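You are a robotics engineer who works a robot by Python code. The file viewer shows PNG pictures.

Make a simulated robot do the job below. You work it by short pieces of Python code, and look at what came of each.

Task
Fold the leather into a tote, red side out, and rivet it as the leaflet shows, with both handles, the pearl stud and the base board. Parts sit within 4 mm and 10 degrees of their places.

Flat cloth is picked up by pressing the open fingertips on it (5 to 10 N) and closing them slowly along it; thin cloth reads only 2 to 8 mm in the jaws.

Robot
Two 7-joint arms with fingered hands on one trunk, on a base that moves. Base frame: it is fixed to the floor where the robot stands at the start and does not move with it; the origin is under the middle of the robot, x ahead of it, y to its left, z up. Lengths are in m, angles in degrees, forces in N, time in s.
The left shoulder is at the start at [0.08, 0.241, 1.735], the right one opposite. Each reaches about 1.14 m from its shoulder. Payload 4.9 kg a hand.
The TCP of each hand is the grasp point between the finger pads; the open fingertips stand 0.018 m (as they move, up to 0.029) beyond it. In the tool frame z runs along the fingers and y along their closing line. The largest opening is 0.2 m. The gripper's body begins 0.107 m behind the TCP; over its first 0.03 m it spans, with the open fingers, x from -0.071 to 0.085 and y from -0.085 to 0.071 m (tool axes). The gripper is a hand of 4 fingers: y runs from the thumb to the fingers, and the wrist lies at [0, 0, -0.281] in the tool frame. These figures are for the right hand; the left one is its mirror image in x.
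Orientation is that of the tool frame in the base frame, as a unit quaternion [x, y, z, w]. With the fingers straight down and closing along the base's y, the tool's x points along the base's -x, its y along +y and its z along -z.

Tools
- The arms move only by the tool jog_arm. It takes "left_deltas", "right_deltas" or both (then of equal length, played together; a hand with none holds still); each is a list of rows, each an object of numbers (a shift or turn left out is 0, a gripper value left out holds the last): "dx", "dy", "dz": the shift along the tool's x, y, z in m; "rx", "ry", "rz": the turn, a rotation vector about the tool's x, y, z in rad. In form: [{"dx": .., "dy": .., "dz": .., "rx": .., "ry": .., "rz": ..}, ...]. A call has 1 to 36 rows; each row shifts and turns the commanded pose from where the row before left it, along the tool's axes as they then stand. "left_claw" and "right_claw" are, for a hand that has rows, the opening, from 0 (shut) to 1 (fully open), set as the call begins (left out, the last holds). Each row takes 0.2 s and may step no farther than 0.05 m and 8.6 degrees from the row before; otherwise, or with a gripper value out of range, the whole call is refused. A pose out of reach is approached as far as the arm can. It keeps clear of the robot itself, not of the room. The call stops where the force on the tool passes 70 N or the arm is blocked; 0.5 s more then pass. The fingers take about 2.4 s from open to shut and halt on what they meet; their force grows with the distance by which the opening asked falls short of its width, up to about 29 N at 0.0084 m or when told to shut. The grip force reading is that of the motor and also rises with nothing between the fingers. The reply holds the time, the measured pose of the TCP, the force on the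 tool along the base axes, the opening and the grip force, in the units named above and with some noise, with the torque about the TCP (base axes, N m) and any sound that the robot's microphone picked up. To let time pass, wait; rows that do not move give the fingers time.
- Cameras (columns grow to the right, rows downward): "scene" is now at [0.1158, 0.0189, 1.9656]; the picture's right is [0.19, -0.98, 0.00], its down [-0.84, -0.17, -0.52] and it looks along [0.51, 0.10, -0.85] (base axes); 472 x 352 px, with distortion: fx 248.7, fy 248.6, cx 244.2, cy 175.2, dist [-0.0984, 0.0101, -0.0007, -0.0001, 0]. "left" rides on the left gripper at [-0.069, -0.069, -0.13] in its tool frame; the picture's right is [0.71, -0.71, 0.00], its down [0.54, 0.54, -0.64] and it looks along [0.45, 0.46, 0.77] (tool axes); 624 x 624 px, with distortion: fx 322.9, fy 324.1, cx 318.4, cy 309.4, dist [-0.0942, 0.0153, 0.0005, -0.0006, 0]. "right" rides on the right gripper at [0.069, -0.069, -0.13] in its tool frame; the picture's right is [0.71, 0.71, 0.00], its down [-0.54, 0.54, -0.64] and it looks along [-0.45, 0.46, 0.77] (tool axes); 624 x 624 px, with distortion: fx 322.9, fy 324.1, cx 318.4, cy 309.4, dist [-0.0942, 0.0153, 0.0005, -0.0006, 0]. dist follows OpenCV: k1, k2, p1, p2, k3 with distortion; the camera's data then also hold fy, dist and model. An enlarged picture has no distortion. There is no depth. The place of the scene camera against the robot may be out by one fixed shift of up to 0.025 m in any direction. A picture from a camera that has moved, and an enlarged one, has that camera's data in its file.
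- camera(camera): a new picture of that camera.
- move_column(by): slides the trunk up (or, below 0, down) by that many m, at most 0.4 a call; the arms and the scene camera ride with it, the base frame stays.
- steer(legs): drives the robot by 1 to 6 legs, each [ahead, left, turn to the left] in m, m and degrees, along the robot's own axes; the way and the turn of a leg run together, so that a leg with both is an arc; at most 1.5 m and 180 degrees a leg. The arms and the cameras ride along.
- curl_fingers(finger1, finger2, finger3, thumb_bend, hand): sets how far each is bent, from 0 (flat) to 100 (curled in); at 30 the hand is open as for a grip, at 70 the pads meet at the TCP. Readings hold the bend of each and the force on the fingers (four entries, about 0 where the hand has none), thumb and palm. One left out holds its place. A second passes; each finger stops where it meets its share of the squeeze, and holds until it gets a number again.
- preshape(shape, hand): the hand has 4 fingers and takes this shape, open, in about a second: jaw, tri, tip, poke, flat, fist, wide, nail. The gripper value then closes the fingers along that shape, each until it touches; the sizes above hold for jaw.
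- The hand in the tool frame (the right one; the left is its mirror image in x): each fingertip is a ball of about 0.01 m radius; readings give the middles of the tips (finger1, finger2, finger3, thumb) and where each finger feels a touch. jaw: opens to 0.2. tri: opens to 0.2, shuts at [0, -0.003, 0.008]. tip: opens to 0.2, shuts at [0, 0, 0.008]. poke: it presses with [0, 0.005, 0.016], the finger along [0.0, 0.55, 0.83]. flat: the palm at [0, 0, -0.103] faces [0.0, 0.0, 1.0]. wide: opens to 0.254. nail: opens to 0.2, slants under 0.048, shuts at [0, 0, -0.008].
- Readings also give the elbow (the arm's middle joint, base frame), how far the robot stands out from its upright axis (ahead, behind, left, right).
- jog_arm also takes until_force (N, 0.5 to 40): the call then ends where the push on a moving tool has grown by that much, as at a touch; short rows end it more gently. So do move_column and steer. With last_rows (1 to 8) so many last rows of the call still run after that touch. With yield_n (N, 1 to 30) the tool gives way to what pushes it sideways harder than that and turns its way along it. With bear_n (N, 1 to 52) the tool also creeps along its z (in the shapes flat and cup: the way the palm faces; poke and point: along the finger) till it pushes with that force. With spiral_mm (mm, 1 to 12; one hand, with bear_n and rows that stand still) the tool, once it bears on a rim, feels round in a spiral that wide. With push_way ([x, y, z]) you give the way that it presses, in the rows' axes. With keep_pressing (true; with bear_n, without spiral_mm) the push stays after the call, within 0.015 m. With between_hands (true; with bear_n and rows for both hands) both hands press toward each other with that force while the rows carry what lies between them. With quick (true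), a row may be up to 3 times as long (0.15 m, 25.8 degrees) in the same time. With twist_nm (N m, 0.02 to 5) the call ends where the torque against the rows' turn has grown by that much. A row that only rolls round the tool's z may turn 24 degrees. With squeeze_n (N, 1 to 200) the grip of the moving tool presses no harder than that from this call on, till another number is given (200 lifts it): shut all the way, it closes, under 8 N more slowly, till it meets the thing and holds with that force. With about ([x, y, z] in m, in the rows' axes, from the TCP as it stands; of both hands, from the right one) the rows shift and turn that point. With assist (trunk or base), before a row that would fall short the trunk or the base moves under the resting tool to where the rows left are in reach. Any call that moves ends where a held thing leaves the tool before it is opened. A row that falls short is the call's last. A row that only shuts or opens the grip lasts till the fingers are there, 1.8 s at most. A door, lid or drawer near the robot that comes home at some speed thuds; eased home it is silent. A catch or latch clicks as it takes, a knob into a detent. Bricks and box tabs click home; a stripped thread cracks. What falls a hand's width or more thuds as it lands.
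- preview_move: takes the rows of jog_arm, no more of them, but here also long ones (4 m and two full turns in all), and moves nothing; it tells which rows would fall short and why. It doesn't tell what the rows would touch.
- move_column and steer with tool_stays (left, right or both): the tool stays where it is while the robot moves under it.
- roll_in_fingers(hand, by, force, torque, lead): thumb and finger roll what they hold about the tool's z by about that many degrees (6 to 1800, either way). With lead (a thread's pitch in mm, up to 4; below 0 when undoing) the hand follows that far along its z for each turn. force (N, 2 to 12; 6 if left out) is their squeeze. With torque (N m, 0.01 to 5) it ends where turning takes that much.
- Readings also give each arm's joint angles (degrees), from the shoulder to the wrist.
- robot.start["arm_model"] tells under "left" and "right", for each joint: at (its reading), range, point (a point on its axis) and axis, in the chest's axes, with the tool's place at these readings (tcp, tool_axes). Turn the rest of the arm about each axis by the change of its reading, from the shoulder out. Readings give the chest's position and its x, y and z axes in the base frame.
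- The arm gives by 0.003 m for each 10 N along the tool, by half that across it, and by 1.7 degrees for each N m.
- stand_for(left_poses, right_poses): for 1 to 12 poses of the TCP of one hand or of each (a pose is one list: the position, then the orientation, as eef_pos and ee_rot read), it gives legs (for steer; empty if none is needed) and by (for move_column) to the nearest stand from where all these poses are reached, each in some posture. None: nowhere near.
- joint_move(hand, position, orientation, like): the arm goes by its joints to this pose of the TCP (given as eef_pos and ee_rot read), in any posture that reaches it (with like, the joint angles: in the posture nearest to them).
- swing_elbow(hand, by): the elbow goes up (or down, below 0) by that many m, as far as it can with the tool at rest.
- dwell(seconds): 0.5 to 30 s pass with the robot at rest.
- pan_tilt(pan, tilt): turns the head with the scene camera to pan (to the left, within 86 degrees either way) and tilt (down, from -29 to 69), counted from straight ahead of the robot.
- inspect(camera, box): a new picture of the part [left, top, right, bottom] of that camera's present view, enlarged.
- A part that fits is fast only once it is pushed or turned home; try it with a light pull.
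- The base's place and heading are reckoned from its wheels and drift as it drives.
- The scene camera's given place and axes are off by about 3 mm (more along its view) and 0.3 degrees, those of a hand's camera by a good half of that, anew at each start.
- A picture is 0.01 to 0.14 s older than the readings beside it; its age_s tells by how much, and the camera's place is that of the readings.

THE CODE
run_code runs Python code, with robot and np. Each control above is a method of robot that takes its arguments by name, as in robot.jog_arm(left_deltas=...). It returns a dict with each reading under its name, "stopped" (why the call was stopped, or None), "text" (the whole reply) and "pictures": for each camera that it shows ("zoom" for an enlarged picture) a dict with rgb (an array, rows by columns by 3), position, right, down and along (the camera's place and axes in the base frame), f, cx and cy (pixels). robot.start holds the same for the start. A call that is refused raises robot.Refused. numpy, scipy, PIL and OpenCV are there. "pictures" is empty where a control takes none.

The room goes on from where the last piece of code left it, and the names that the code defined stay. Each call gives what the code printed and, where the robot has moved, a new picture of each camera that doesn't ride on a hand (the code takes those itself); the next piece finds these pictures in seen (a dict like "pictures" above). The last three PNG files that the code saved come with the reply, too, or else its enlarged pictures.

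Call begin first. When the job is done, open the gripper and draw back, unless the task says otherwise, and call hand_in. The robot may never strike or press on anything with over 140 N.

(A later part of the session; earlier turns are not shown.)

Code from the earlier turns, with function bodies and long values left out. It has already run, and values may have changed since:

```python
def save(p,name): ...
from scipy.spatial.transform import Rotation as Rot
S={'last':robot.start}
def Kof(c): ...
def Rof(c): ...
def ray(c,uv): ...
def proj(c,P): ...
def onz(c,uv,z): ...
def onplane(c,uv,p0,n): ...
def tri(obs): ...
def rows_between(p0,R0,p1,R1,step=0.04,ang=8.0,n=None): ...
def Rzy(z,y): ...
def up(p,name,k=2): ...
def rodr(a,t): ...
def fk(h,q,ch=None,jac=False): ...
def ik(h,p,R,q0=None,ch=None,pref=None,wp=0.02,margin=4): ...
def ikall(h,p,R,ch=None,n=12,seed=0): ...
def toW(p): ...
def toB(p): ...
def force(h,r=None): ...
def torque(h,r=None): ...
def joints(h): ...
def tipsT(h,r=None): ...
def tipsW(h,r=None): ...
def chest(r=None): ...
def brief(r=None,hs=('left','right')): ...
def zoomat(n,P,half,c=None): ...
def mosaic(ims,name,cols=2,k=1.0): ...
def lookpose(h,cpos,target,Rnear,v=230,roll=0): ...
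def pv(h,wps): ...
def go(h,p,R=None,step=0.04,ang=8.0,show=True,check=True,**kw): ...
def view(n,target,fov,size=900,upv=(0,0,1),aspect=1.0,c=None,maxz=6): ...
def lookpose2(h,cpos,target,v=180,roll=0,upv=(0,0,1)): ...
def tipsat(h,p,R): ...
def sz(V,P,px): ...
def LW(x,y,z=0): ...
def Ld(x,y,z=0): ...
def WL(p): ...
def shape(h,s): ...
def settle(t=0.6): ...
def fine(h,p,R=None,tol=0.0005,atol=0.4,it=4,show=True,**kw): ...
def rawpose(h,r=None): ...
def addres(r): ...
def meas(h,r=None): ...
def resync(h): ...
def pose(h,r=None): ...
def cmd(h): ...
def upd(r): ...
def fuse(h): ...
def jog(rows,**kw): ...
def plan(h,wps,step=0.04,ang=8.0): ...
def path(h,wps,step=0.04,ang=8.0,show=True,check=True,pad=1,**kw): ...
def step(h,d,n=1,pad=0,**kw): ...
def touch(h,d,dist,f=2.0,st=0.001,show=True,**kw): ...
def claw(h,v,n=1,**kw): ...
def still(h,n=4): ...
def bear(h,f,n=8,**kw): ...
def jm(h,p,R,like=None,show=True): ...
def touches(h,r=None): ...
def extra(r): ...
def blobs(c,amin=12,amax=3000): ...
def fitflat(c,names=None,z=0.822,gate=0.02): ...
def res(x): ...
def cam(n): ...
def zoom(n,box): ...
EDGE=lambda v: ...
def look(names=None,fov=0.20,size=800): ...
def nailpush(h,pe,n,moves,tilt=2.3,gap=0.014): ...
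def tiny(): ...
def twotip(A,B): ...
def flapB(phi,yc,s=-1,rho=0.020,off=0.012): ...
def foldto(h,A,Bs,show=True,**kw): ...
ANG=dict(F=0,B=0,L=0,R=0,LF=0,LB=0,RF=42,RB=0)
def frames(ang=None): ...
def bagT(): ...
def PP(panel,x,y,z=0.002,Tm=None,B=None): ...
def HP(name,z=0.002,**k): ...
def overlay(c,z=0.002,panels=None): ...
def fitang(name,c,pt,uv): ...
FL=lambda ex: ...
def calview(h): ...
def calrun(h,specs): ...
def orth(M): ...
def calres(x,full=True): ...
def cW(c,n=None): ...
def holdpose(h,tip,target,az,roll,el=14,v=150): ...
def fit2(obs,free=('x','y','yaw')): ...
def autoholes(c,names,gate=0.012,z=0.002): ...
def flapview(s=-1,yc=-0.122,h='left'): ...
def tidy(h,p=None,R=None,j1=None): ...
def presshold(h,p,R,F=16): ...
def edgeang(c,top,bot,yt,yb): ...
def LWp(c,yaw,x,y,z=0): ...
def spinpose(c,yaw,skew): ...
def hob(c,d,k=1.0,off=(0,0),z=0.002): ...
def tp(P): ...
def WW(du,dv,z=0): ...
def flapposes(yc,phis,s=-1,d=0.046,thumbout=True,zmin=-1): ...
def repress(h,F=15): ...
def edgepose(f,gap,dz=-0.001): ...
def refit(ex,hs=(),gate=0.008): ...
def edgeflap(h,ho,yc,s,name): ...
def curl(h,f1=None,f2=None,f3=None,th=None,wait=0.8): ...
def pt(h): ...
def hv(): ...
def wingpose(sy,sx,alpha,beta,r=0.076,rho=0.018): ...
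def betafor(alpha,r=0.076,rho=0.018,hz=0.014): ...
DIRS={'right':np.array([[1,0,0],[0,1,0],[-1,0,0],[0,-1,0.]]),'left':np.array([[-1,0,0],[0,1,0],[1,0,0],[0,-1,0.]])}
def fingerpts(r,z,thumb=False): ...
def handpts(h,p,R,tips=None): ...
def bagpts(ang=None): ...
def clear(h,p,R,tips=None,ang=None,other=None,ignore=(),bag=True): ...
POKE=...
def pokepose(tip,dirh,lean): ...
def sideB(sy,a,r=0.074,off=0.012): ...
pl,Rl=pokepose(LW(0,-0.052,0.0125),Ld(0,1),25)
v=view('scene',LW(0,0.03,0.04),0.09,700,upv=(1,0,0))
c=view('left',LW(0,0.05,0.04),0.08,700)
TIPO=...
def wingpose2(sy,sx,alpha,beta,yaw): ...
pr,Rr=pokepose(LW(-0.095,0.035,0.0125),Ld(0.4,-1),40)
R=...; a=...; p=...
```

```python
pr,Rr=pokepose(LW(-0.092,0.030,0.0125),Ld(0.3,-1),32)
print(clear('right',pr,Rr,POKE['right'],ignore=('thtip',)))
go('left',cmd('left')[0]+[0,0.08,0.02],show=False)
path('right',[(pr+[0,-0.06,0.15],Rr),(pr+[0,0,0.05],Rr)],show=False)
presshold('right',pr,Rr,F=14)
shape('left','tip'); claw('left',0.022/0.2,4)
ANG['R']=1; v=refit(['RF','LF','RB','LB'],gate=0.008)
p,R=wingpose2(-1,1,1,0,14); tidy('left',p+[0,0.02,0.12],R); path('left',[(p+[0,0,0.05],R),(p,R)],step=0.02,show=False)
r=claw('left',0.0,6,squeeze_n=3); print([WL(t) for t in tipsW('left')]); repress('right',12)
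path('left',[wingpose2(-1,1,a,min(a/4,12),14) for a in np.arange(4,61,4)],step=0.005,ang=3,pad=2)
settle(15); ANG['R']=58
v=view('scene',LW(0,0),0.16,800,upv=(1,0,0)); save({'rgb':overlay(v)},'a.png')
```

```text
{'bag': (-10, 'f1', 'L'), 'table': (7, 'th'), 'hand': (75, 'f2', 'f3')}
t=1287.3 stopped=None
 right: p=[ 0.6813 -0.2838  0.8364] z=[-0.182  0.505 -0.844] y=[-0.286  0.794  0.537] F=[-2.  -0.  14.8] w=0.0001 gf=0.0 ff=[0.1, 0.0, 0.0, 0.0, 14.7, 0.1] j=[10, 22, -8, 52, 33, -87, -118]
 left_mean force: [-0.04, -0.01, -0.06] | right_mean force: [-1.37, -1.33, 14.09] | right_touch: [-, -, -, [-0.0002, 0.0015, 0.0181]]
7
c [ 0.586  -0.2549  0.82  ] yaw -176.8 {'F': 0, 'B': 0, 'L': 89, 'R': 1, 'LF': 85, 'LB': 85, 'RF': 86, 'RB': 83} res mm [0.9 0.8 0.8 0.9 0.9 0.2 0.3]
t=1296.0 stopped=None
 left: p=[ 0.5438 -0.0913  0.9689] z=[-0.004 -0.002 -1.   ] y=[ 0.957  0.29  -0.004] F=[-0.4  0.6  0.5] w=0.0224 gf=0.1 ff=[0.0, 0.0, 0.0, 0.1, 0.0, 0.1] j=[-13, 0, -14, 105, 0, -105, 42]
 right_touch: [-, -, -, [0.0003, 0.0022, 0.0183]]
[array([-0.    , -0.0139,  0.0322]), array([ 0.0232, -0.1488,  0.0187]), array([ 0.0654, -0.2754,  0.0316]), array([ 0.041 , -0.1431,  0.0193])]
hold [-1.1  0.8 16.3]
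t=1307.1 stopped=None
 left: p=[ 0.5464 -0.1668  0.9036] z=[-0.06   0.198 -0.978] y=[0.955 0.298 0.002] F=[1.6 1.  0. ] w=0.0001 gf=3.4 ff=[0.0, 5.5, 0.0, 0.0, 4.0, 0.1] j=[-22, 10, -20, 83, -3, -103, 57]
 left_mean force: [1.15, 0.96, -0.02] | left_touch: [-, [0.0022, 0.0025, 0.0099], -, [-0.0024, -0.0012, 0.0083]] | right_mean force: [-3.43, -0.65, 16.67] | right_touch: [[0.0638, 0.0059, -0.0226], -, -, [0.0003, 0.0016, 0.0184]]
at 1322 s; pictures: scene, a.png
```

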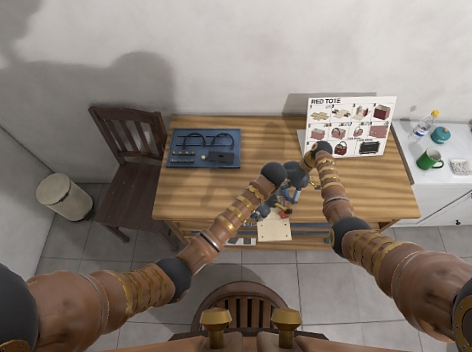

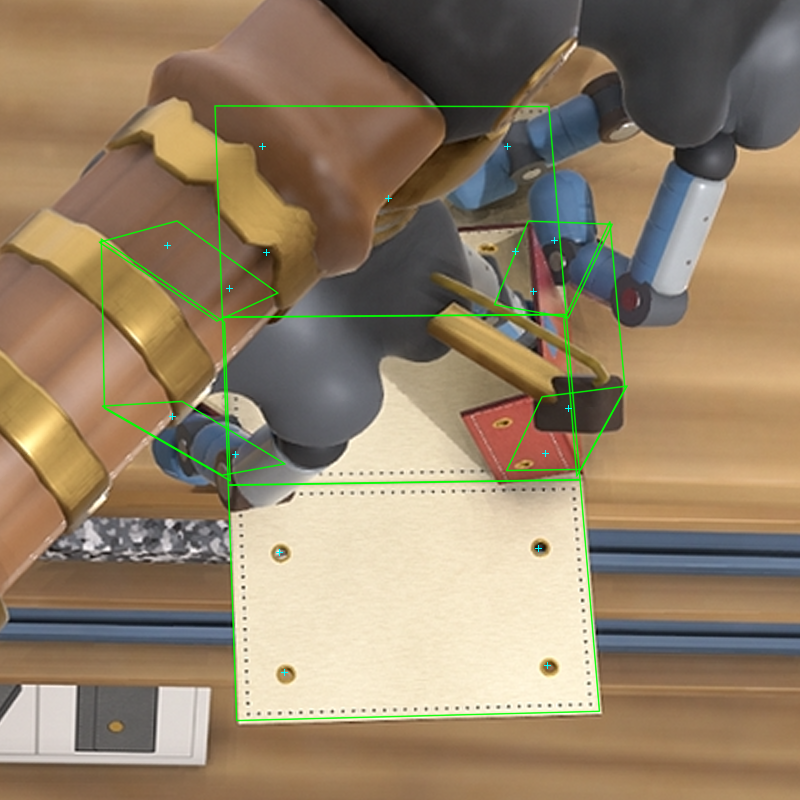

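```python
path('left',[wingpose2(-1,1,a,a/8,14) for a in (52,44,36)],step=0.005,ang=3,pad=1,show=False)
claw('left',0.024/0.2,3,squeeze_n=200); step('left',Ld(0,-0.025,0.07),3); step('left',Ld(0,-0.05,0.04),2)
shape('left','poke')
p,R=pokepose(sideB(-1,15),Ld(0,1),45)
path('left',[(p+Ld(0,-0.05,0.08),R),(p+Ld(0,-0.045,0),R)],show=True)
ANG['R']=30
c=view('left',LW(0,-0.13,0.02),0.07,600); v=view('scene',LW(0,-0.03),0.16,600,upv=(1,0,0)); mosaic([overlay(c),overlay(v)],'a.png')
```

```text
t=1334.7 stopped=None
 left: p=[ 0.5735 -0.0604  0.8396] z=[ 0.036 -0.706 -0.707] y=[ 0.04  -0.706  0.707] F=[-0.1 -1.2  0.7] w=0.0 gf=0.1 ff=[0.0, 0.1, 0.0, 0.1, 0.1, 0.0] j=[-3, -1, 7, 75, 46, -80, -102]
 right_touch: [-, -, -, [-0.0005, 0.0022, 0.0182]]
at 1335 s; pictures: scene, a.png
```

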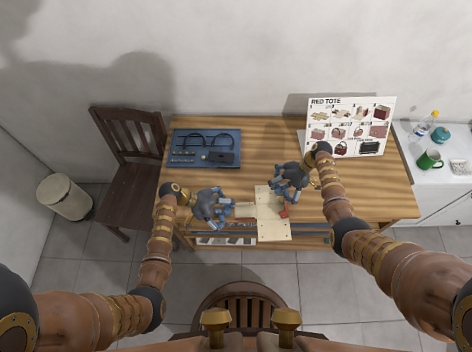

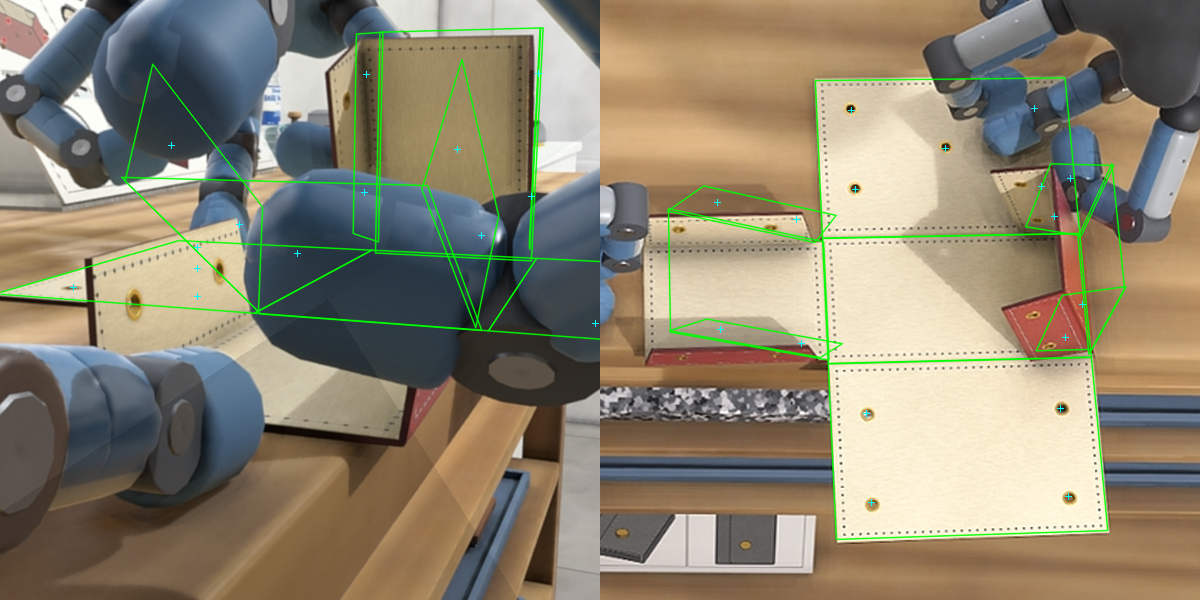

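```python
ANG['R']=6
fit2(hob(c,{'RF_top':(134,303),'RF_low':(219,270)})+[(c,('R',.0337,-.1645,0.0),(404,445))]+hob(v,{'RF_top':(79,230),'RF_low':(171,228),'F_topR':(251,109),'F_lowR':(255,188),'F_mid':(345,147),'B_lowR':(267,414),'B_lowL':(461,408),'B_topL':(469,497)}),('x','y','yaw','R'))
print(WL(PP('R',0,-.1645,0.001))); print(WL(tipsW('left')[3]))
tiny()
```

```text
c [ 0.5864 -0.255   0.82  ] yaw -176.81 {'F': 0, 'B': 0, 'L': 89, 'R': np.float64(0.1), 'LF': 85, 'LB': 85, 'RF': 86, 'RB': 83} res mm [0.4 0.4 0.1 0.4 0.1 0.2 0.4 0.4 0.7 0.5 0.8]
[ 0.     -0.1645  0.0012]
[ 0.0013 -0.1892  0.0134]
at 1335 s; pictures: tiny.png
```

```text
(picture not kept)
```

```python
go('left',cmd('left')[0]+[0,0,0.10],show=False)
p,R=wingpose(-1,1,0,0,r=0.080,rho=0.023); go('left',p+[0,0,0.09],R,show=False)
def curl(h,f1=None,f2=None,f3=None,th=None,n=1):
    kw={k:float(x) for k,x in (('finger1',f1),('finger2',f2),('finger3',f3),('thumb_bend',th)) if x is not None}
    for i in range(n): r=upd(robot.curl_fingers(hand=h,**kw))
    return r
for i in range(3): curl('left',f2=64,th=64); pt('left')
for i in range(2): curl('left',f2=70,th=70); pt('left')
for i in range(2): curl('left',f2=64,th=64); pt('left')
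CP=tipsT('left').copy(); CP[1,1]=0.01;CP[3,1]=-0.01
an=dict(ANG); an['L']=108
for a in (0,30,60,90,100,110):
    an['R']=a; p,R=wingpose(-1,1,a,0,r=0.080,rho=0.023); print(a,clear('left',p,R,CP,an,ignore=('thtip','f2tip')))
tiny()
```

```text
fingers [75.0, 81.0, 75.0, 33.0] [[-34.0, -0.3, -38.2], [-0.3, 13.8, -32.4], [34.4, 0.1, -38.7], [-0.2, -37.6, 15.3]] [0.0, 0.0, 0.0, 0.0, 0.0, 0.0] 0.0582
fingers [75.0, 79.0, 75.0, 64.0] [[-34.0, -0.3, -38.2], [-0.1, 6.0, -17.9], [34.4, 0.1, -38.7], [0.0, -21.2, 6.4]] [0.0, 0.1, 0.1, 0.0, 0.1, 0.1] 0.0452
fingers [75.0, 69.0, 75.0, 64.0] [[-34.0, -0.3, -38.2], [0.2, 17.5, 2.5], [34.4, 0.1, -38.7], [0.0, -21.2, 6.4]] [0.1, 0.0, 0.0, 0.0, 0.0, 0.0] 0.0452
fingers [75.0, 70.0, 75.0, 70.0] [[-34.0, -0.3, -38.2], [-0.7, 10.4, 8.5], [34.4, 0.1, -38.7], [0.3, -8.0, 7.5]] [0.1, 0.1, 0.0, 0.0, 0.0, 0.1] 0.0424
fingers [75.0, 70.0, 75.0, 71.0] [[-34.0, -0.3, -38.2], [-0.7, 10.4, 8.5], [34.4, 0.1, -38.7], [0.3, -8.0, 7.5]] [0.0, 0.0, 0.0, 0.1, 0.0, 0.0] 0.0421
fingers [75.0, 64.0, 75.0, 64.0] [[-34.0, -0.3, -38.2], [0.1, 25.7, 7.7], [34.4, 0.1, -38.7], [0.2, -21.9, 5.9]] [0.0, 0.0, 0.1, 0.1, 0.0, 0.0] 0.0447
fingers [75.0, 64.0, 75.0, 64.0] [[-34.0, -0.3, -38.2], [0.1, 25.7, 7.7], [34.4, 0.1, -38.7], [-0.3, -22.7, 6.7]] [0.0, 0.0, 0.0, 0.1, 0.0, 0.1] 0.0459
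0 {'bag': (11, 'th', 'RB'), 'table': (30, 'f2'), 'hand': (103, 'f1', 'f2')}
30 {'bag': (10, 'th', 'RB'), 'table': (67, 'f2'), 'hand': (97, 'f1', 'f2')}
60 {'bag': (9, 'th', 'RB'), 'table': (88, 'f2'), 'hand': (82, 'f2', 'f2')}
90 {'bag': (10, 'th', 'RB'), 'table': (87, 'f2'), 'hand': (55, 'f2', 'f2')}
100 {'bag': (8, 'f2', 'R'), 'table': (82, 'f2'), 'hand': (47, 'f2', 'f2')}
110 {'bag': (5, 'f2', 'R'), 'table': (74, 'f2'), 'hand': (43, 'f2', 'f2')}
at 1349 s; pictures: scene, tiny.png
```

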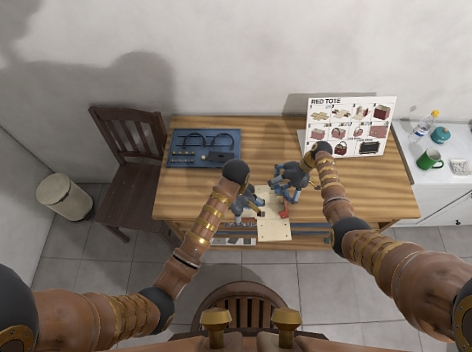

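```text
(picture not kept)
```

```python
def wp3(a):
    p,R=wingpose(-1,1,a,0 if a<80 else (a-80)*0.2,r=0.080,rho=0.023); return p+Ld(0.003,0),R
go('left',*wp3(0),step=0.02,show=False)
curl('left',f2=69.5,th=69.5,n=2); pt('left'); resync('left')
if S['last']['left_finger forces'][1]<1.8: curl('left',f2=70.3,th=70.3,n=2); pt('left')
repress('right',12)
path('left',[wp3(a) for a in np.arange(4,101,4)],step=0.005,ang=3,pad=2); pt('left')
ANG['R']=100
v=view('scene',LW(0,-0.03,0.03),0.13,700,upv=(1,0,0)); c=view('right',LW(0,-0.05,0.05),0.08,700); mosaic([overlay(v),overlay(c)],'a.png')
```

```text
fingers [75.0, 69.0, 75.0, 70.0] [[-34.0, -0.3, -38.2], [0.1, 11.5, 8.4], [34.4, 0.1, -38.7], [0.2, -9.8, 5.6]] [0.0, 0.0, 0.0, 0.1, 0.2, 0.1] 0.0419
fingers [75.0, 70.0, 75.0, 70.0] [[-34.0, -0.3, -38.2], [-0.4, 9.4, 7.7], [34.4, 0.1, -38.7], [0.1, -10.0, 6.9]] [0.0, 1.0, 0.0, 0.0, 1.0, 0.0] 0.0424
hold [-1.3 -0.3 15.6]
t=1367.2 stopped=None
 left: p=[ 0.5469 -0.2255  0.9036] z=[-0.001  0.065 -0.998] y=[0.998 0.056 0.003] F=[-0.3  2.4 -0.3] w=0.0375 gf=5.0 ff=[0.0, 5.2, 0.0, 0.0, 5.1, 0.0] j=[-22, 11, -23, 84, 1, -96, 47]
 left_mean force: [-0.02, 0.53, -0.09] | left_touch: [-, [0.0019, 0.0063, 0.0095], -, [0.0002, 0.0031, 0.0017]] | right_mean force: [-0.94, 0.48, 14.77] | right_touch: [-, -, -, [0.0, 0.0013, 0.0176]]
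fingers [75.0, 68.0, 75.0, 76.0] [[-34.0, -0.3, -38.2], [2.6, 13.7, 9.4], [34.4, 0.1, -38.7], [-0.1, -3.5, 1.7]] [0.0, 5.2, 0.0, 0.0, 5.1, 0.0] 0.0375
at 1367 s; pictures: scene, a.png
```

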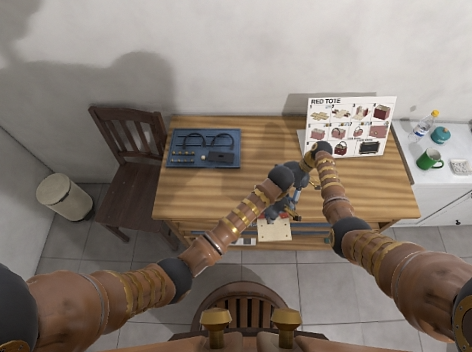

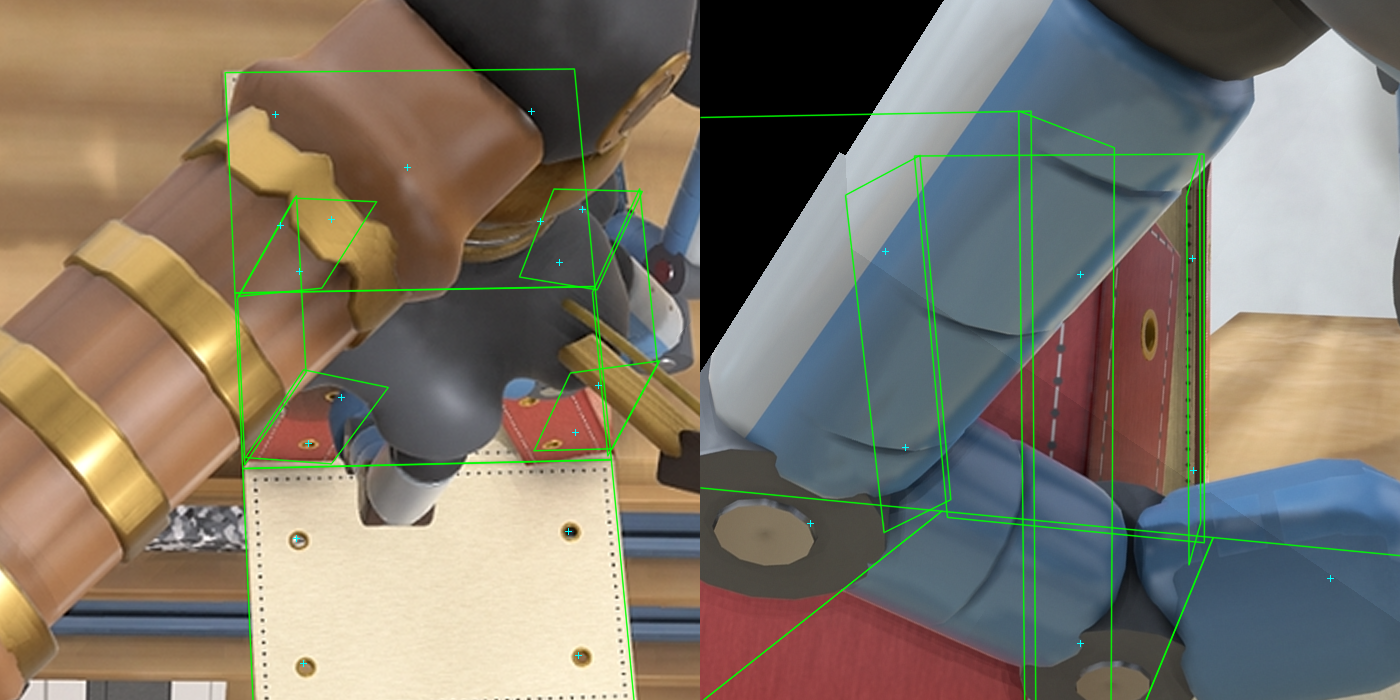

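```python
path('left',[wp3(103),wp3(106)],step=0.003,ang=3,pad=3)
settle(30)
path('left',[wp3(100),wp3(94)],step=0.003,ang=3,pad=1,show=False)
curl('left',f2=65,th=64,n=2); pt('left')
step('left',[0,0,0.06],4); go('left',cmd('left')[0]+[0,0.25,0.05],show=False)
step('right',[0.003,-0.003,0.006]); step('right',[0.02,-0.04,0.03],3); resync('right'); go('right',cmd('right')[0]+[-0.03,-0.15,0.12],show=False)
settle(5); ANG['R']=90; ANG['L']=90
v=view('scene',LW(0,0,0.02),0.14,900,upv=(1,0,0)); save({'rgb':overlay(v)},'a.png')
```

```text
t=1369.0 stopped=None
 left: p=[ 0.5474 -0.2324  0.8995] z=[-0.006  0.089 -0.996] y=[ 0.998  0.056 -0.001] F=[-0.2 -0.5  0.2] w=0.0375 gf=5.4 ff=[0.0, 5.2, 0.0, 0.1, 5.3, 0.0] j=[-23, 12, -24, 81, 2, -96, 49]
 left_mean force: [-0.1, 0.05, 0.25] | left_touch: [-, [0.0021, 0.0062, 0.01], -, [0.0005, 0.0028, 0.0023]] | right_mean force: [-0.36, 0.19, 13.42] | right_touch: [-, -, -, [0.0003, 0.0018, 0.0185]]
fingers [75.0, 65.0, 75.0, 64.0] [[-34.0, -0.3, -38.2], [-0.2, 22.0, 8.3], [34.4, 0.1, -38.7], [0.1, -23.1, 7.3]] [0.0, 0.0, 0.1, 0.0, 0.1, 0.0] 0.0456
at 1416 s; pictures: scene, a.png
```

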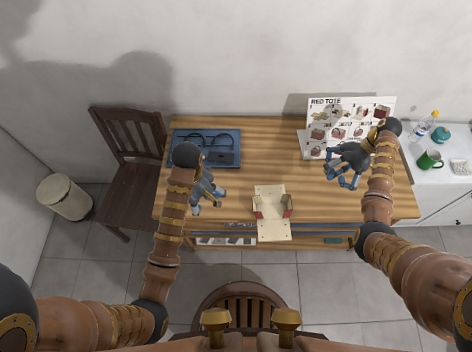

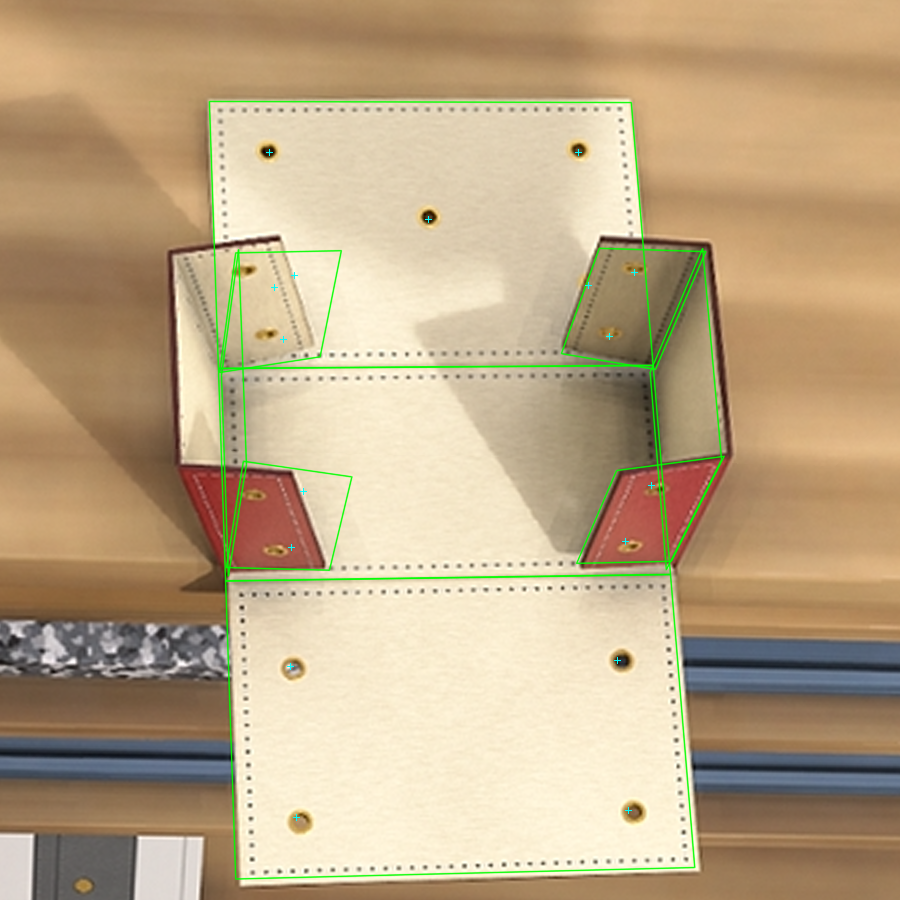

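```python
ANG['R']=79
def safe(h,p,R,tips=None,ang=None,ignore=(),m=2,**k):
    c=clear(h,p,R,tips,ang,ignore=ignore,**k); print(c)
    assert all(x[0]>=m for x in c.values()),c
shape('right','tip'); claw('right',1.0,6)
R=Rzy([0,0,-1],Ld(0,-1)); p=LW(0,0,0.076+0.008)
safe('right',p,R)
tidy('right',p+[0,0,0.08],R); go('right',p,R,step=0.02,show=False)
for w in (0.15,0.12,0.105,0.100,0.096,0.092,0.088):
    r=claw('right',w/0.2,4); f=r['right_finger forces']; print(w,r['right_gripper_width'],f[1],f[4])
    if min(f[1],f[4])>1.2: break
ANG.update(L=108,R=108)
v=view('scene',LW(0,0,0.02),0.12,700,upv=(1,0,0)); c=view('right',LW(0,0,0.04),0.09,700,upv=(1,0,0)); mosaic([overlay(v),overlay(c)],'a.png')
```

```text
{'bag': (8, 'f2tip', 'R'), 'table': (65, 'f2tip'), 'hand': (119, 'body', 'f1')}
t=1421.6 stopped=None
 right: p=[ 0.5867 -0.255   0.9833] z=[-0.001  0.001 -1.   ] y=[-0.052  0.999  0.001] F=[-0.2 -0.2  0.9] w=0.1995 gf=0.0 ff=[0.0, 0.0, 0.1, 0.0, 0.0, 0.0] j=[-9, 1, -6, 106, 0, -106, -77]
0.15 0.1477 0.0 0.1
0.12 0.095 0.2 0.8
0.105 0.1042 0.0 0.0
0.1 0.0895 0.6 1.5
0.096 0.0966 0.0 0.1
0.092 0.0879 1.5 2.1
at 1433 s; pictures: scene, a.png
```

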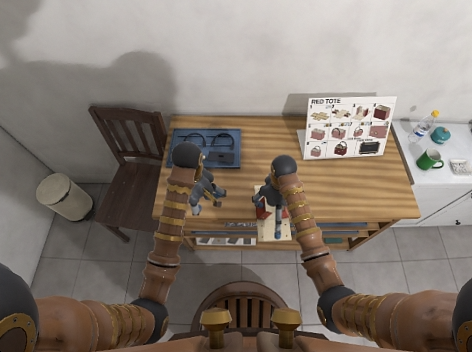

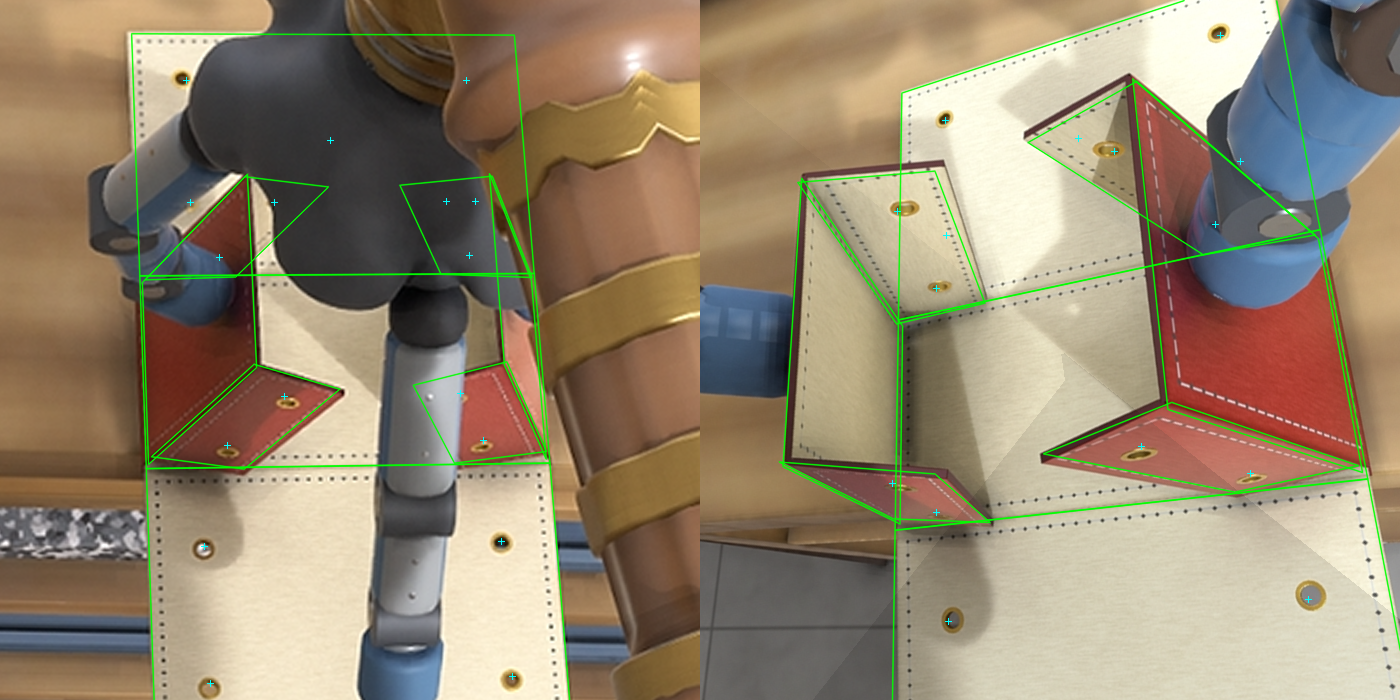

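```python
settle(30); settle(15)
claw('right',1.0,8); settle(5)
ANG.update(L=89,R=88)
c=view('right',LW(0,0,0.04),0.10,800,upv=(1,0,0))
step('right',[0,0,0.08],3); go('right',[0.6,-0.55,1.02],show=False)
v=view('scene',LW(0,0,0.02),0.14,800,upv=(1,0,0)); mosaic([overlay(v),overlay(c)],'a.png')
```

```text
at 1490 s; pictures: scene, a.png
```

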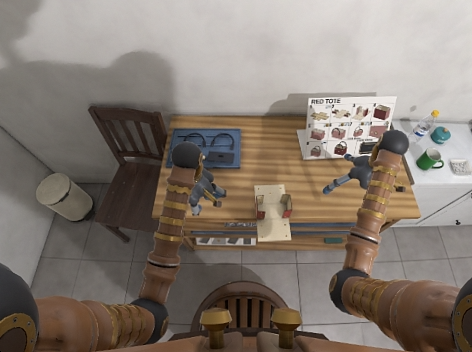

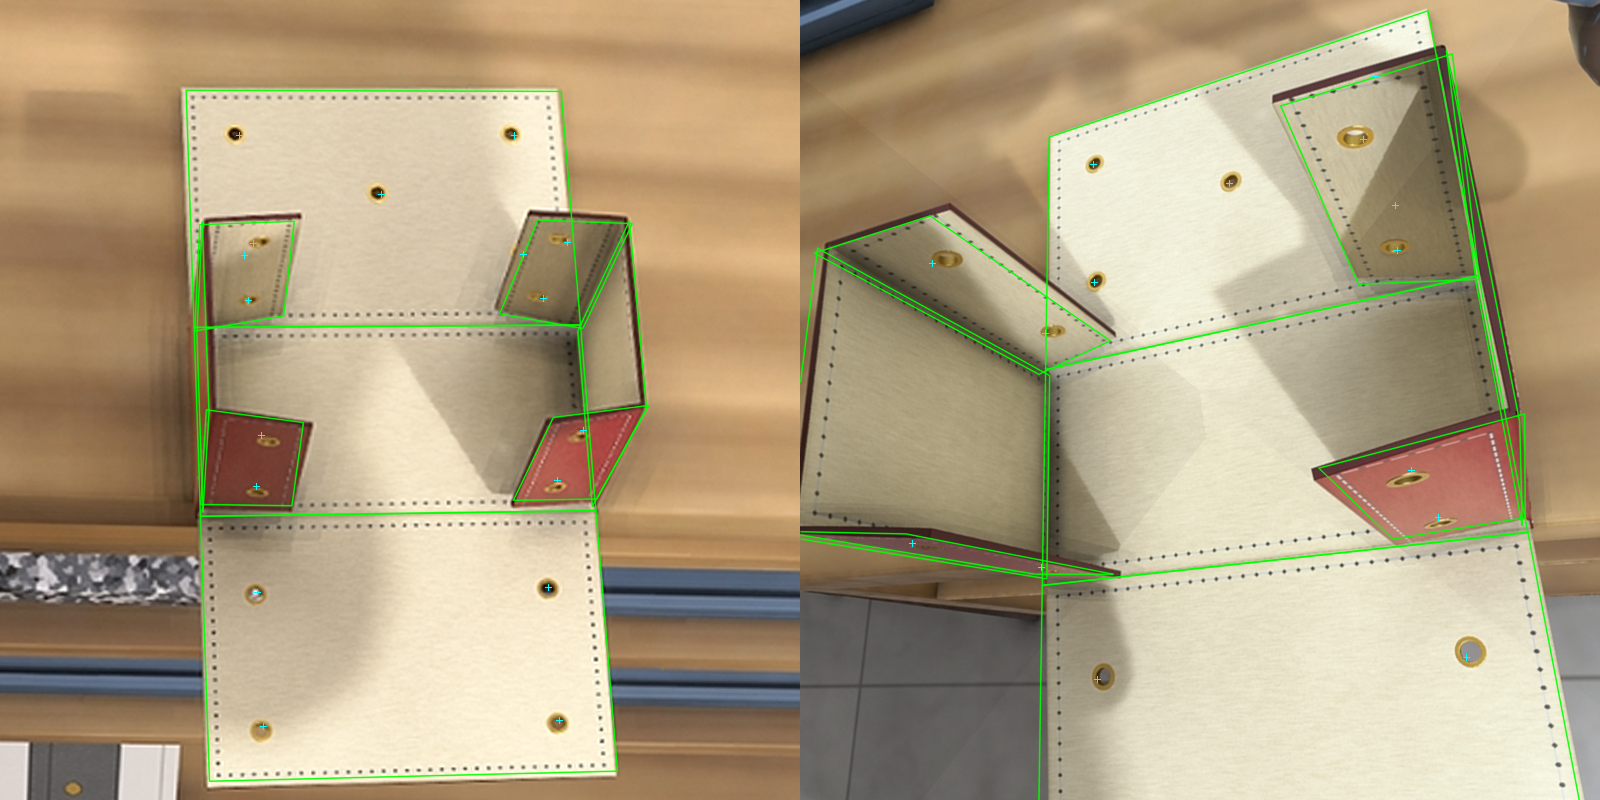

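```python
ANG.update(L=90,R=90)
ob=autoholes(v,['F_topR','F_topL','F_mid','B_topR','B_topL','B_lowR','B_lowL'],0.006)+autoholes(c,['F_topR','F_lowR','F_mid','B_lowR','B_lowL'],0.006); fit2(ob)
def wallB(sx,a,y=0,r=0.075,off=0.012):
    a=np.radians(a); return LW(sx*(0.0357+r*np.cos(a)+off*np.sin(a)),y,0.001+r*np.sin(a)-off*np.cos(a))
pr,Rr=pokepose(LW(-0.108,0.02,0.0125),Ld(0.55,-1),35)
print(clear('right',pr,Rr,POKE['right'],ignore=('thtip',)),[np.round(q) for q in ikall('right',pr,Rr,n=6)])
for a in (-8,0,30,60,90):
    p,R=pokepose(wallB(1,a),Ld(-1,0),55); an=dict(ANG);an['B']=max(a,0)
    print(a,clear('left',p,R,POKE['left'],an,(pr,Rr,POKE['right']),ignore=('thtip',)),[np.round(q).astype(int).tolist() for q in ikall('left',p,R,n=4)][:2])
tiny()
```

```text
c [ 0.5865 -0.2546  0.82  ] yaw -176.84 {'F': 0, 'B': 0, 'L': 90, 'R': 90, 'LF': 85, 'LB': 85, 'RF': 86, 'RB': 83} res mm [1.3 1.2 1.  1.6 1.2 0.9 0.6 0.8 1.  0.8 2.4]
{'bag': (4, 'th', 'F'), 'table': (6, 'th'), 'hand': (232, 'f2', 'f1')} [array([   4.,   34.,   -3.,   30.,   31.,  -86., -131.])]
-8 {'bag': (0, 'f3', 'B'), 'table': (82, 'f2'), 'hand': (160, 'f2', 'f1')} [[-37, -1, -38, 64, -62, -65, 106]]
0 {'bag': (3, 'th', 'B'), 'table': (90, 'f2'), 'hand': (162, 'f2', 'f1')} [[-36, -2, -38, 67, -62, -65, 104]]
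30 {'bag': (11, 'f3', 'B'), 'table': (90, 'th'), 'hand': (162, 'f2', 'f1')} [[-33, -5, -37, 75, -63, -66, 97]]
60 {'bag': (20, 'th', 'B'), 'table': (83, 'th'), 'hand': (141, 'thtip', 'f1')} [[-30, -6, -36, 81, -61, -65, 90]]
90 {'bag': (21, 'th', 'B'), 'table': (72, 'th'), 'hand': (113, 'thtip', 'f1')} [[-29, -5, -34, 83, -59, -63, 86]]
at 1490 s; pictures: tiny.png
```

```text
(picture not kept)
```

```python
shape('right','poke'); shape('left','poke')
jm('right',pr+[0,-0.08,0.12],Rr,[4,30,-3,45,31,-95,-131]); go('right',pr+[0,0,0.04],Rr,show=False)
presshold('right',pr,Rr,F=14)
p,R=pokepose(wallB(1,-3,r=0.083),Ld(-1,0),55); safe('left',p,R,POKE['left'],ignore=('thtip',))
jm('left',p+Ld(0.04,-0.06,0.12),R,[-30,-10,-36,85,-60,-66,95])
path('left',[(p+Ld(0.04,0,0.06),R),(p+Ld(0.04,0,0),R)],show=False); repress('right',12)
go('left',p,R,step=0.01,show=False)
path('left',[pokepose(wallB(1,a,r=np.interp(a,[0,60],[0.083,0.072])),Ld(-1,0),55) for a in np.arange(0,86,5)],step=0.006,ang=3,pad=2)
for a in (87,88.5,90,91.5,93):
    r=go('left',*pokepose(wallB(1,a,r=0.072),Ld(-1,0),55),pad=3,show=False); f=r['left_finger forces'][4]; print(a,f,force('left'))
    if f>2.5: break
ANG['B']=90
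v=view('scene',LW(0,0,0.03),0.12,700,upv=(1,0,0)); c=view('left',LW(0.035,0,0.05),0.10,700); mosaic([overlay(v),overlay(c)],'a.png')
```

```text
t=1494.3 stopped=None
 right: p=[ 0.6982 -0.3526  0.9586] z=[-0.304  0.483 -0.821] y=[-0.433  0.698  0.571] F=[-0.2 -0.6  0.3] w=0.0 gf=0.2 ff=[0.1, 0.1, 0.0, 0.0, 0.0, 0.0] j=[17, 26, -11, 62, 33, -109, -124]
t=1503.0 stopped=None
 right: p=[ 0.6994 -0.2731  0.8356] z=[-0.306  0.491 -0.816] y=[-0.432  0.692  0.579] F=[-1.8 -1.5 16. ] w=0.0 gf=0.1 ff=[0.0, 0.0, 0.0, 0.0, 15.4, 0.1] j=[7, 35, -11, 28, 36, -84, -131]
 left_mean force: [-0.17, 0.04, -0.12] | right_mean force: [-1.24, -2.13, 13.99] | right_touch: [-, -, -, [0.0004, 0.0001, 0.0168]]
{'bag': (9, 'th', 'B'), 'table': (93, 'f2'), 'hand': (169, 'f2', 'f1')}
t=1505.8 stopped=None
 left: p=[ 0.4185 -0.2049  0.9281] z=[ 0.817  0.046 -0.575] y=[0.574 0.034 0.818] F=[-1.5  0.4 -0.5] w=0.0 gf=0.2 ff=[0.1, 0.1, 0.0, 0.1, 0.1, 0.1] j=[-40, -19, -28, 97, -65, -69, 87]
 right_touch: [-, -, -, [-0.0001, -0.0026, 0.0139]]
hold [-1.7  0.4 14.2]
t=1517.2 stopped=None
 left: p=[ 0.5253 -0.2578  0.8966] z=[ 0.817  0.045 -0.575] y=[0.575 0.029 0.818] F=[-0.9 -0.1 -0.6] w=0.0 gf=0.0 ff=[0.1, 0.0, 0.1, 0.0, 0.4, 0.0] j=[-34, -5, -30, 82, -59, -64, 87]
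 left_mean force: [-0.45, -0.39, 0.14] | left_touch: [-, -, -, [0.0004, 0.0082, 0.01]] | right_mean force: [-1.97, -0.11, 16.82] | right_touch: [-, -, -, [0.0005, 0.0006, 0.018]]
87 0.5 [-0.6165 -0.1728 -0.6   ]
88.5 0.8 [-0.4324 -0.251   0.4   ]
90 0.3 [-0.904 -0.594  0.6  ]
91.5 0.3 [-0.2735 -0.6444  0.4   ]
93 0.8 [-0.1033 -0.4993  0.8   ]
at 1523 s; pictures: scene, a.png
```

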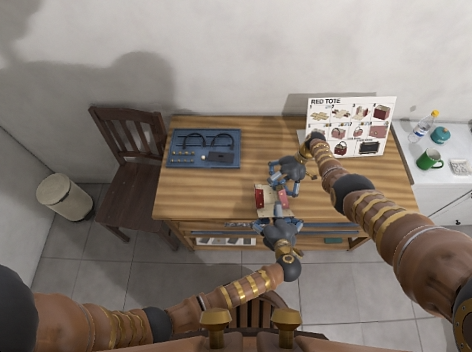

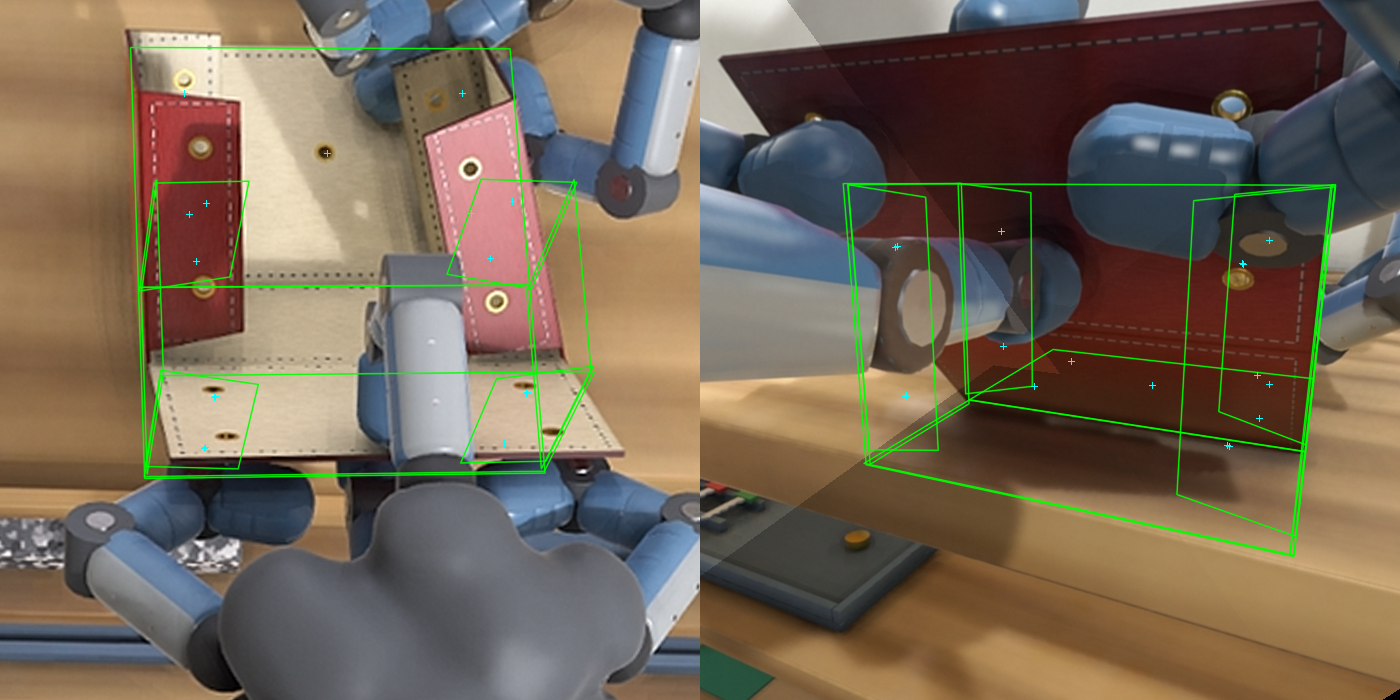

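```python
path('left',[pokepose(wallB(1,a,r=np.interp(a,[0,60],[0.083,0.072])),Ld(-1,0),55) for a in np.arange(90,9,-5)],step=0.006,ang=3,pad=2)
ANG['B']=12
v=view('scene',LW(0,0,0.03),0.14,700,upv=(1,0,0)); c=view('left',LW(0.035,0,0.02),0.10,700); mosaic([overlay(v),overlay(c)],'a.png')
```

```text
t=1530.8 stopped=None
 left: p=[ 0.4629 -0.2614  0.8276] z=[ 0.818  0.046 -0.574] y=[0.573 0.032 0.819] F=[ 0.6  0.2 -0.1] w=0.0 gf=0.0 ff=[0.1, 0.1, 0.0, 0.1, 0.1, 0.1] j=[-38, -3, -36, 70, -62, -67, 103]
 left_mean force: [0.21, -0.35, 0.04] | right_mean force: [-1.08, -0.12, 15.72] | right_touch: [-, -, -, [0.0019, -0.0006, 0.0166]]
at 1531 s; pictures: scene, a.png
```

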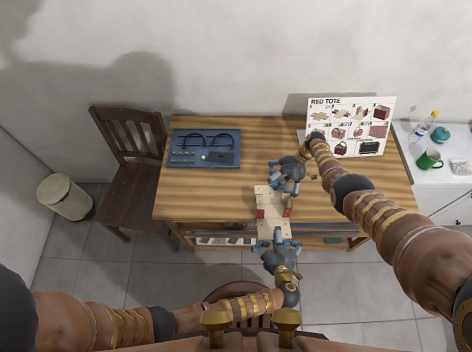

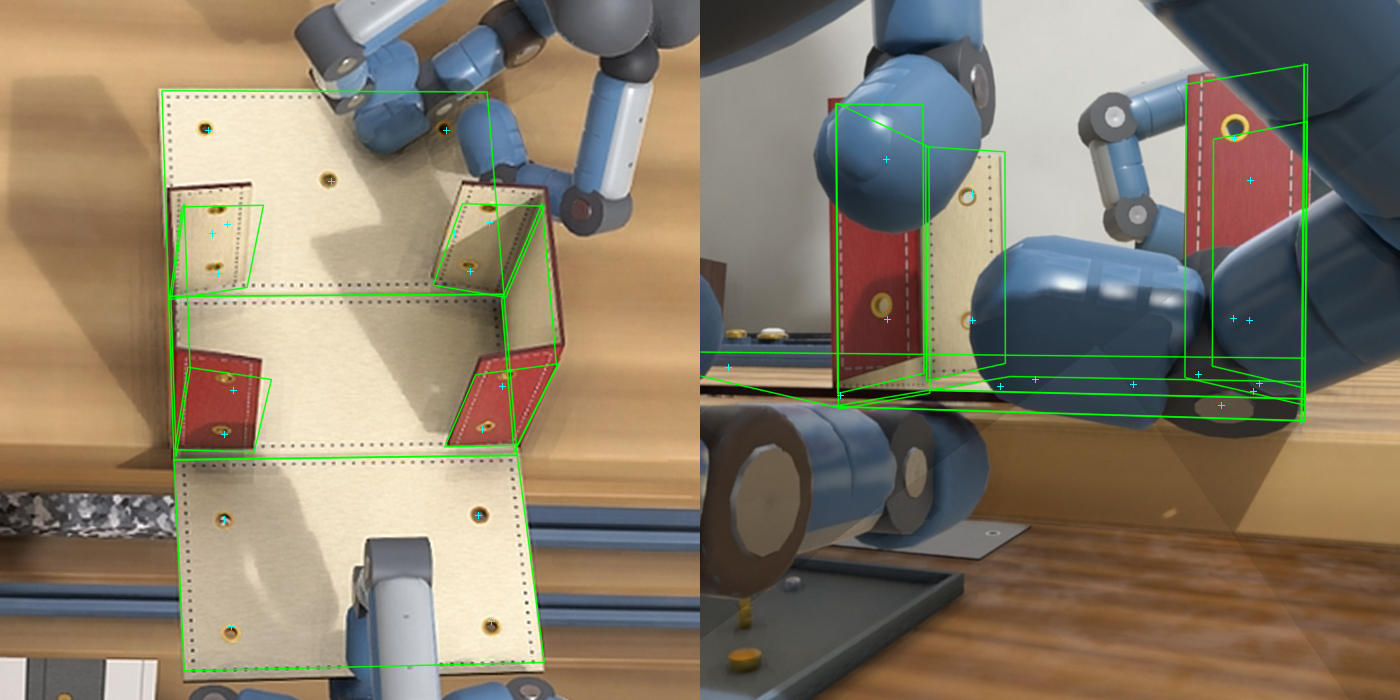

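```python
step('right',[0.003,-0.003,0.006]); step('right',[0.02,-0.04,0.04],3); resync('right'); go('right',cmd('right')[0]+[-0.03,-0.12,0.12],show=False)
go('left',*pokepose(wallB(1,-1,r=0.083),Ld(-1,0),55),step=0.006,show=False)
curl('right',f2=64,th=64,n=4); pt('right')
v=view('scene',LW(0,0,0.03),0.14,800,upv=(1,0,0)); ANG.update(B=3,F=10)
c=view('left',LW(-0.03,0,0.02),0.10,800)
mosaic([overlay(v),overlay(c)],'a.png')
```

```text
fingers [75.0, 64.0, 75.0, 64.0] [[35.0, 0.4, -39.3], [-0.4, 24.2, 8.1], [-33.6, 0.1, -37.3], [-0.1, -23.0, 7.5]] [0.0, 0.0, 0.1, 0.1, 0.0, 0.1] 0.0467
at 1541 s; pictures: scene, a.png
```

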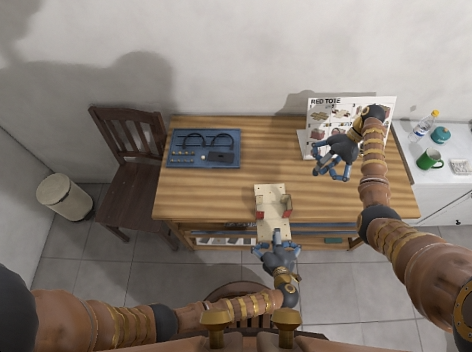

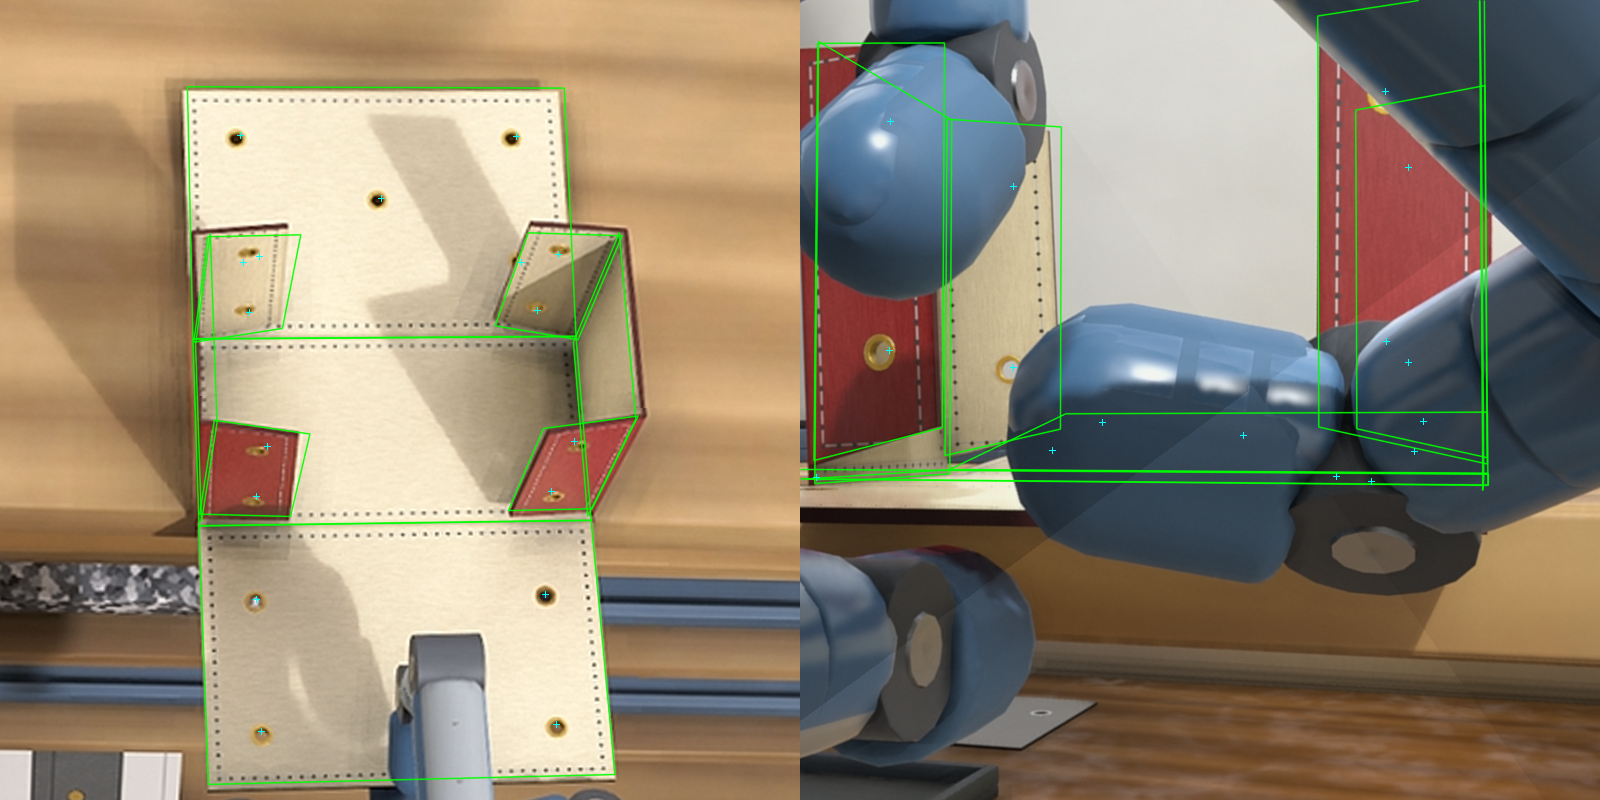

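```python
ANG.update(B=0,F=7,R=88,L=89)
def sidepinch(sy):
    R=Rzy([0,0,-1],Ld(0,-sy)); return LW(0,sy*0.0715,0.078+0.008),R
pr,Rr=sidepinch(1); safe('right',pr,Rr)
CPt=tipsT('right').copy(); CPt[1,1]=0.01;CPt[3,1]=-0.01
for a in (30,60,90):
    p,R=pokepose(wallB(1,a,y=-0.015),Ld(-1,0),55); an=dict(ANG);an['B']=a
    print(a,clear('left',p,R,POKE['left'],an,(pr,Rr,CPt),ignore=('thtip',)),clear('right',pr,Rr,CPt,an,ignore=('thtip','f2tip'))['bag'])
path('right',[(pr+[0,0,0.07],Rr),(pr,Rr)],step=0.025,show=False)
curl('right',f2=71.5,th=71.5,n=3); pt('right'); resync('right')
for i in range(5):
    step('right',[0,0,-0.001],1,3); print(force('right'))
    if force('right')[2]>4: break
pt('right')
v=view('scene',LW(0,0,0.03),0.14,800,upv=(1,0,0)); save({'rgb':overlay(v)},'a.png')
```

```text
{'bag': (11, 'thtip', 'L'), 'table': (67, 'f2tip'), 'hand': (66, 'f1', 'f2')}
30 {'bag': (11, 'f1', 'B'), 'table': (91, 'th'), 'hand': (66, 'f2', 'f1')} (11, 'th', 'L')
60 {'bag': (20, 'th', 'B'), 'table': (84, 'th'), 'hand': (44, 'f1', 'f1')} (11, 'th', 'L')
90 {'bag': (21, 'th', 'B'), 'table': (72, 'th'), 'hand': (9, 'f1', 'f1')} (11, 'th', 'L')
fingers [75.0, 65.0, 75.0, 76.0] [[35.0, 0.4, -39.3], [-0.1, 18.4, 12.3], [-33.6, 0.1, -37.3], [0.7, 0.2, 2.4]] [0.1, 3.0, 0.0, 0.0, 2.6, 0.1] 0.0389
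[-0.2874 -0.4212  0.3   ]
[ 0.3152 -0.0252  0.3   ]
[ 0.3569 -0.6947  0.    ]
[-0.6026 -0.396  -0.5   ]
[-0.4967 -0.6583 -0.4   ]
fingers [75.0, 65.0, 75.0, 75.0] [[35.0, 0.4, -39.3], [0.0, 16.7, 11.0], [-33.6, 0.1, -37.3], [0.1, 2.6, -2.2]] [0.0, 3.1, 0.0, 0.0, 4.0, 0.1] 0.0363
at 1552 s; pictures: scene, a.png
```

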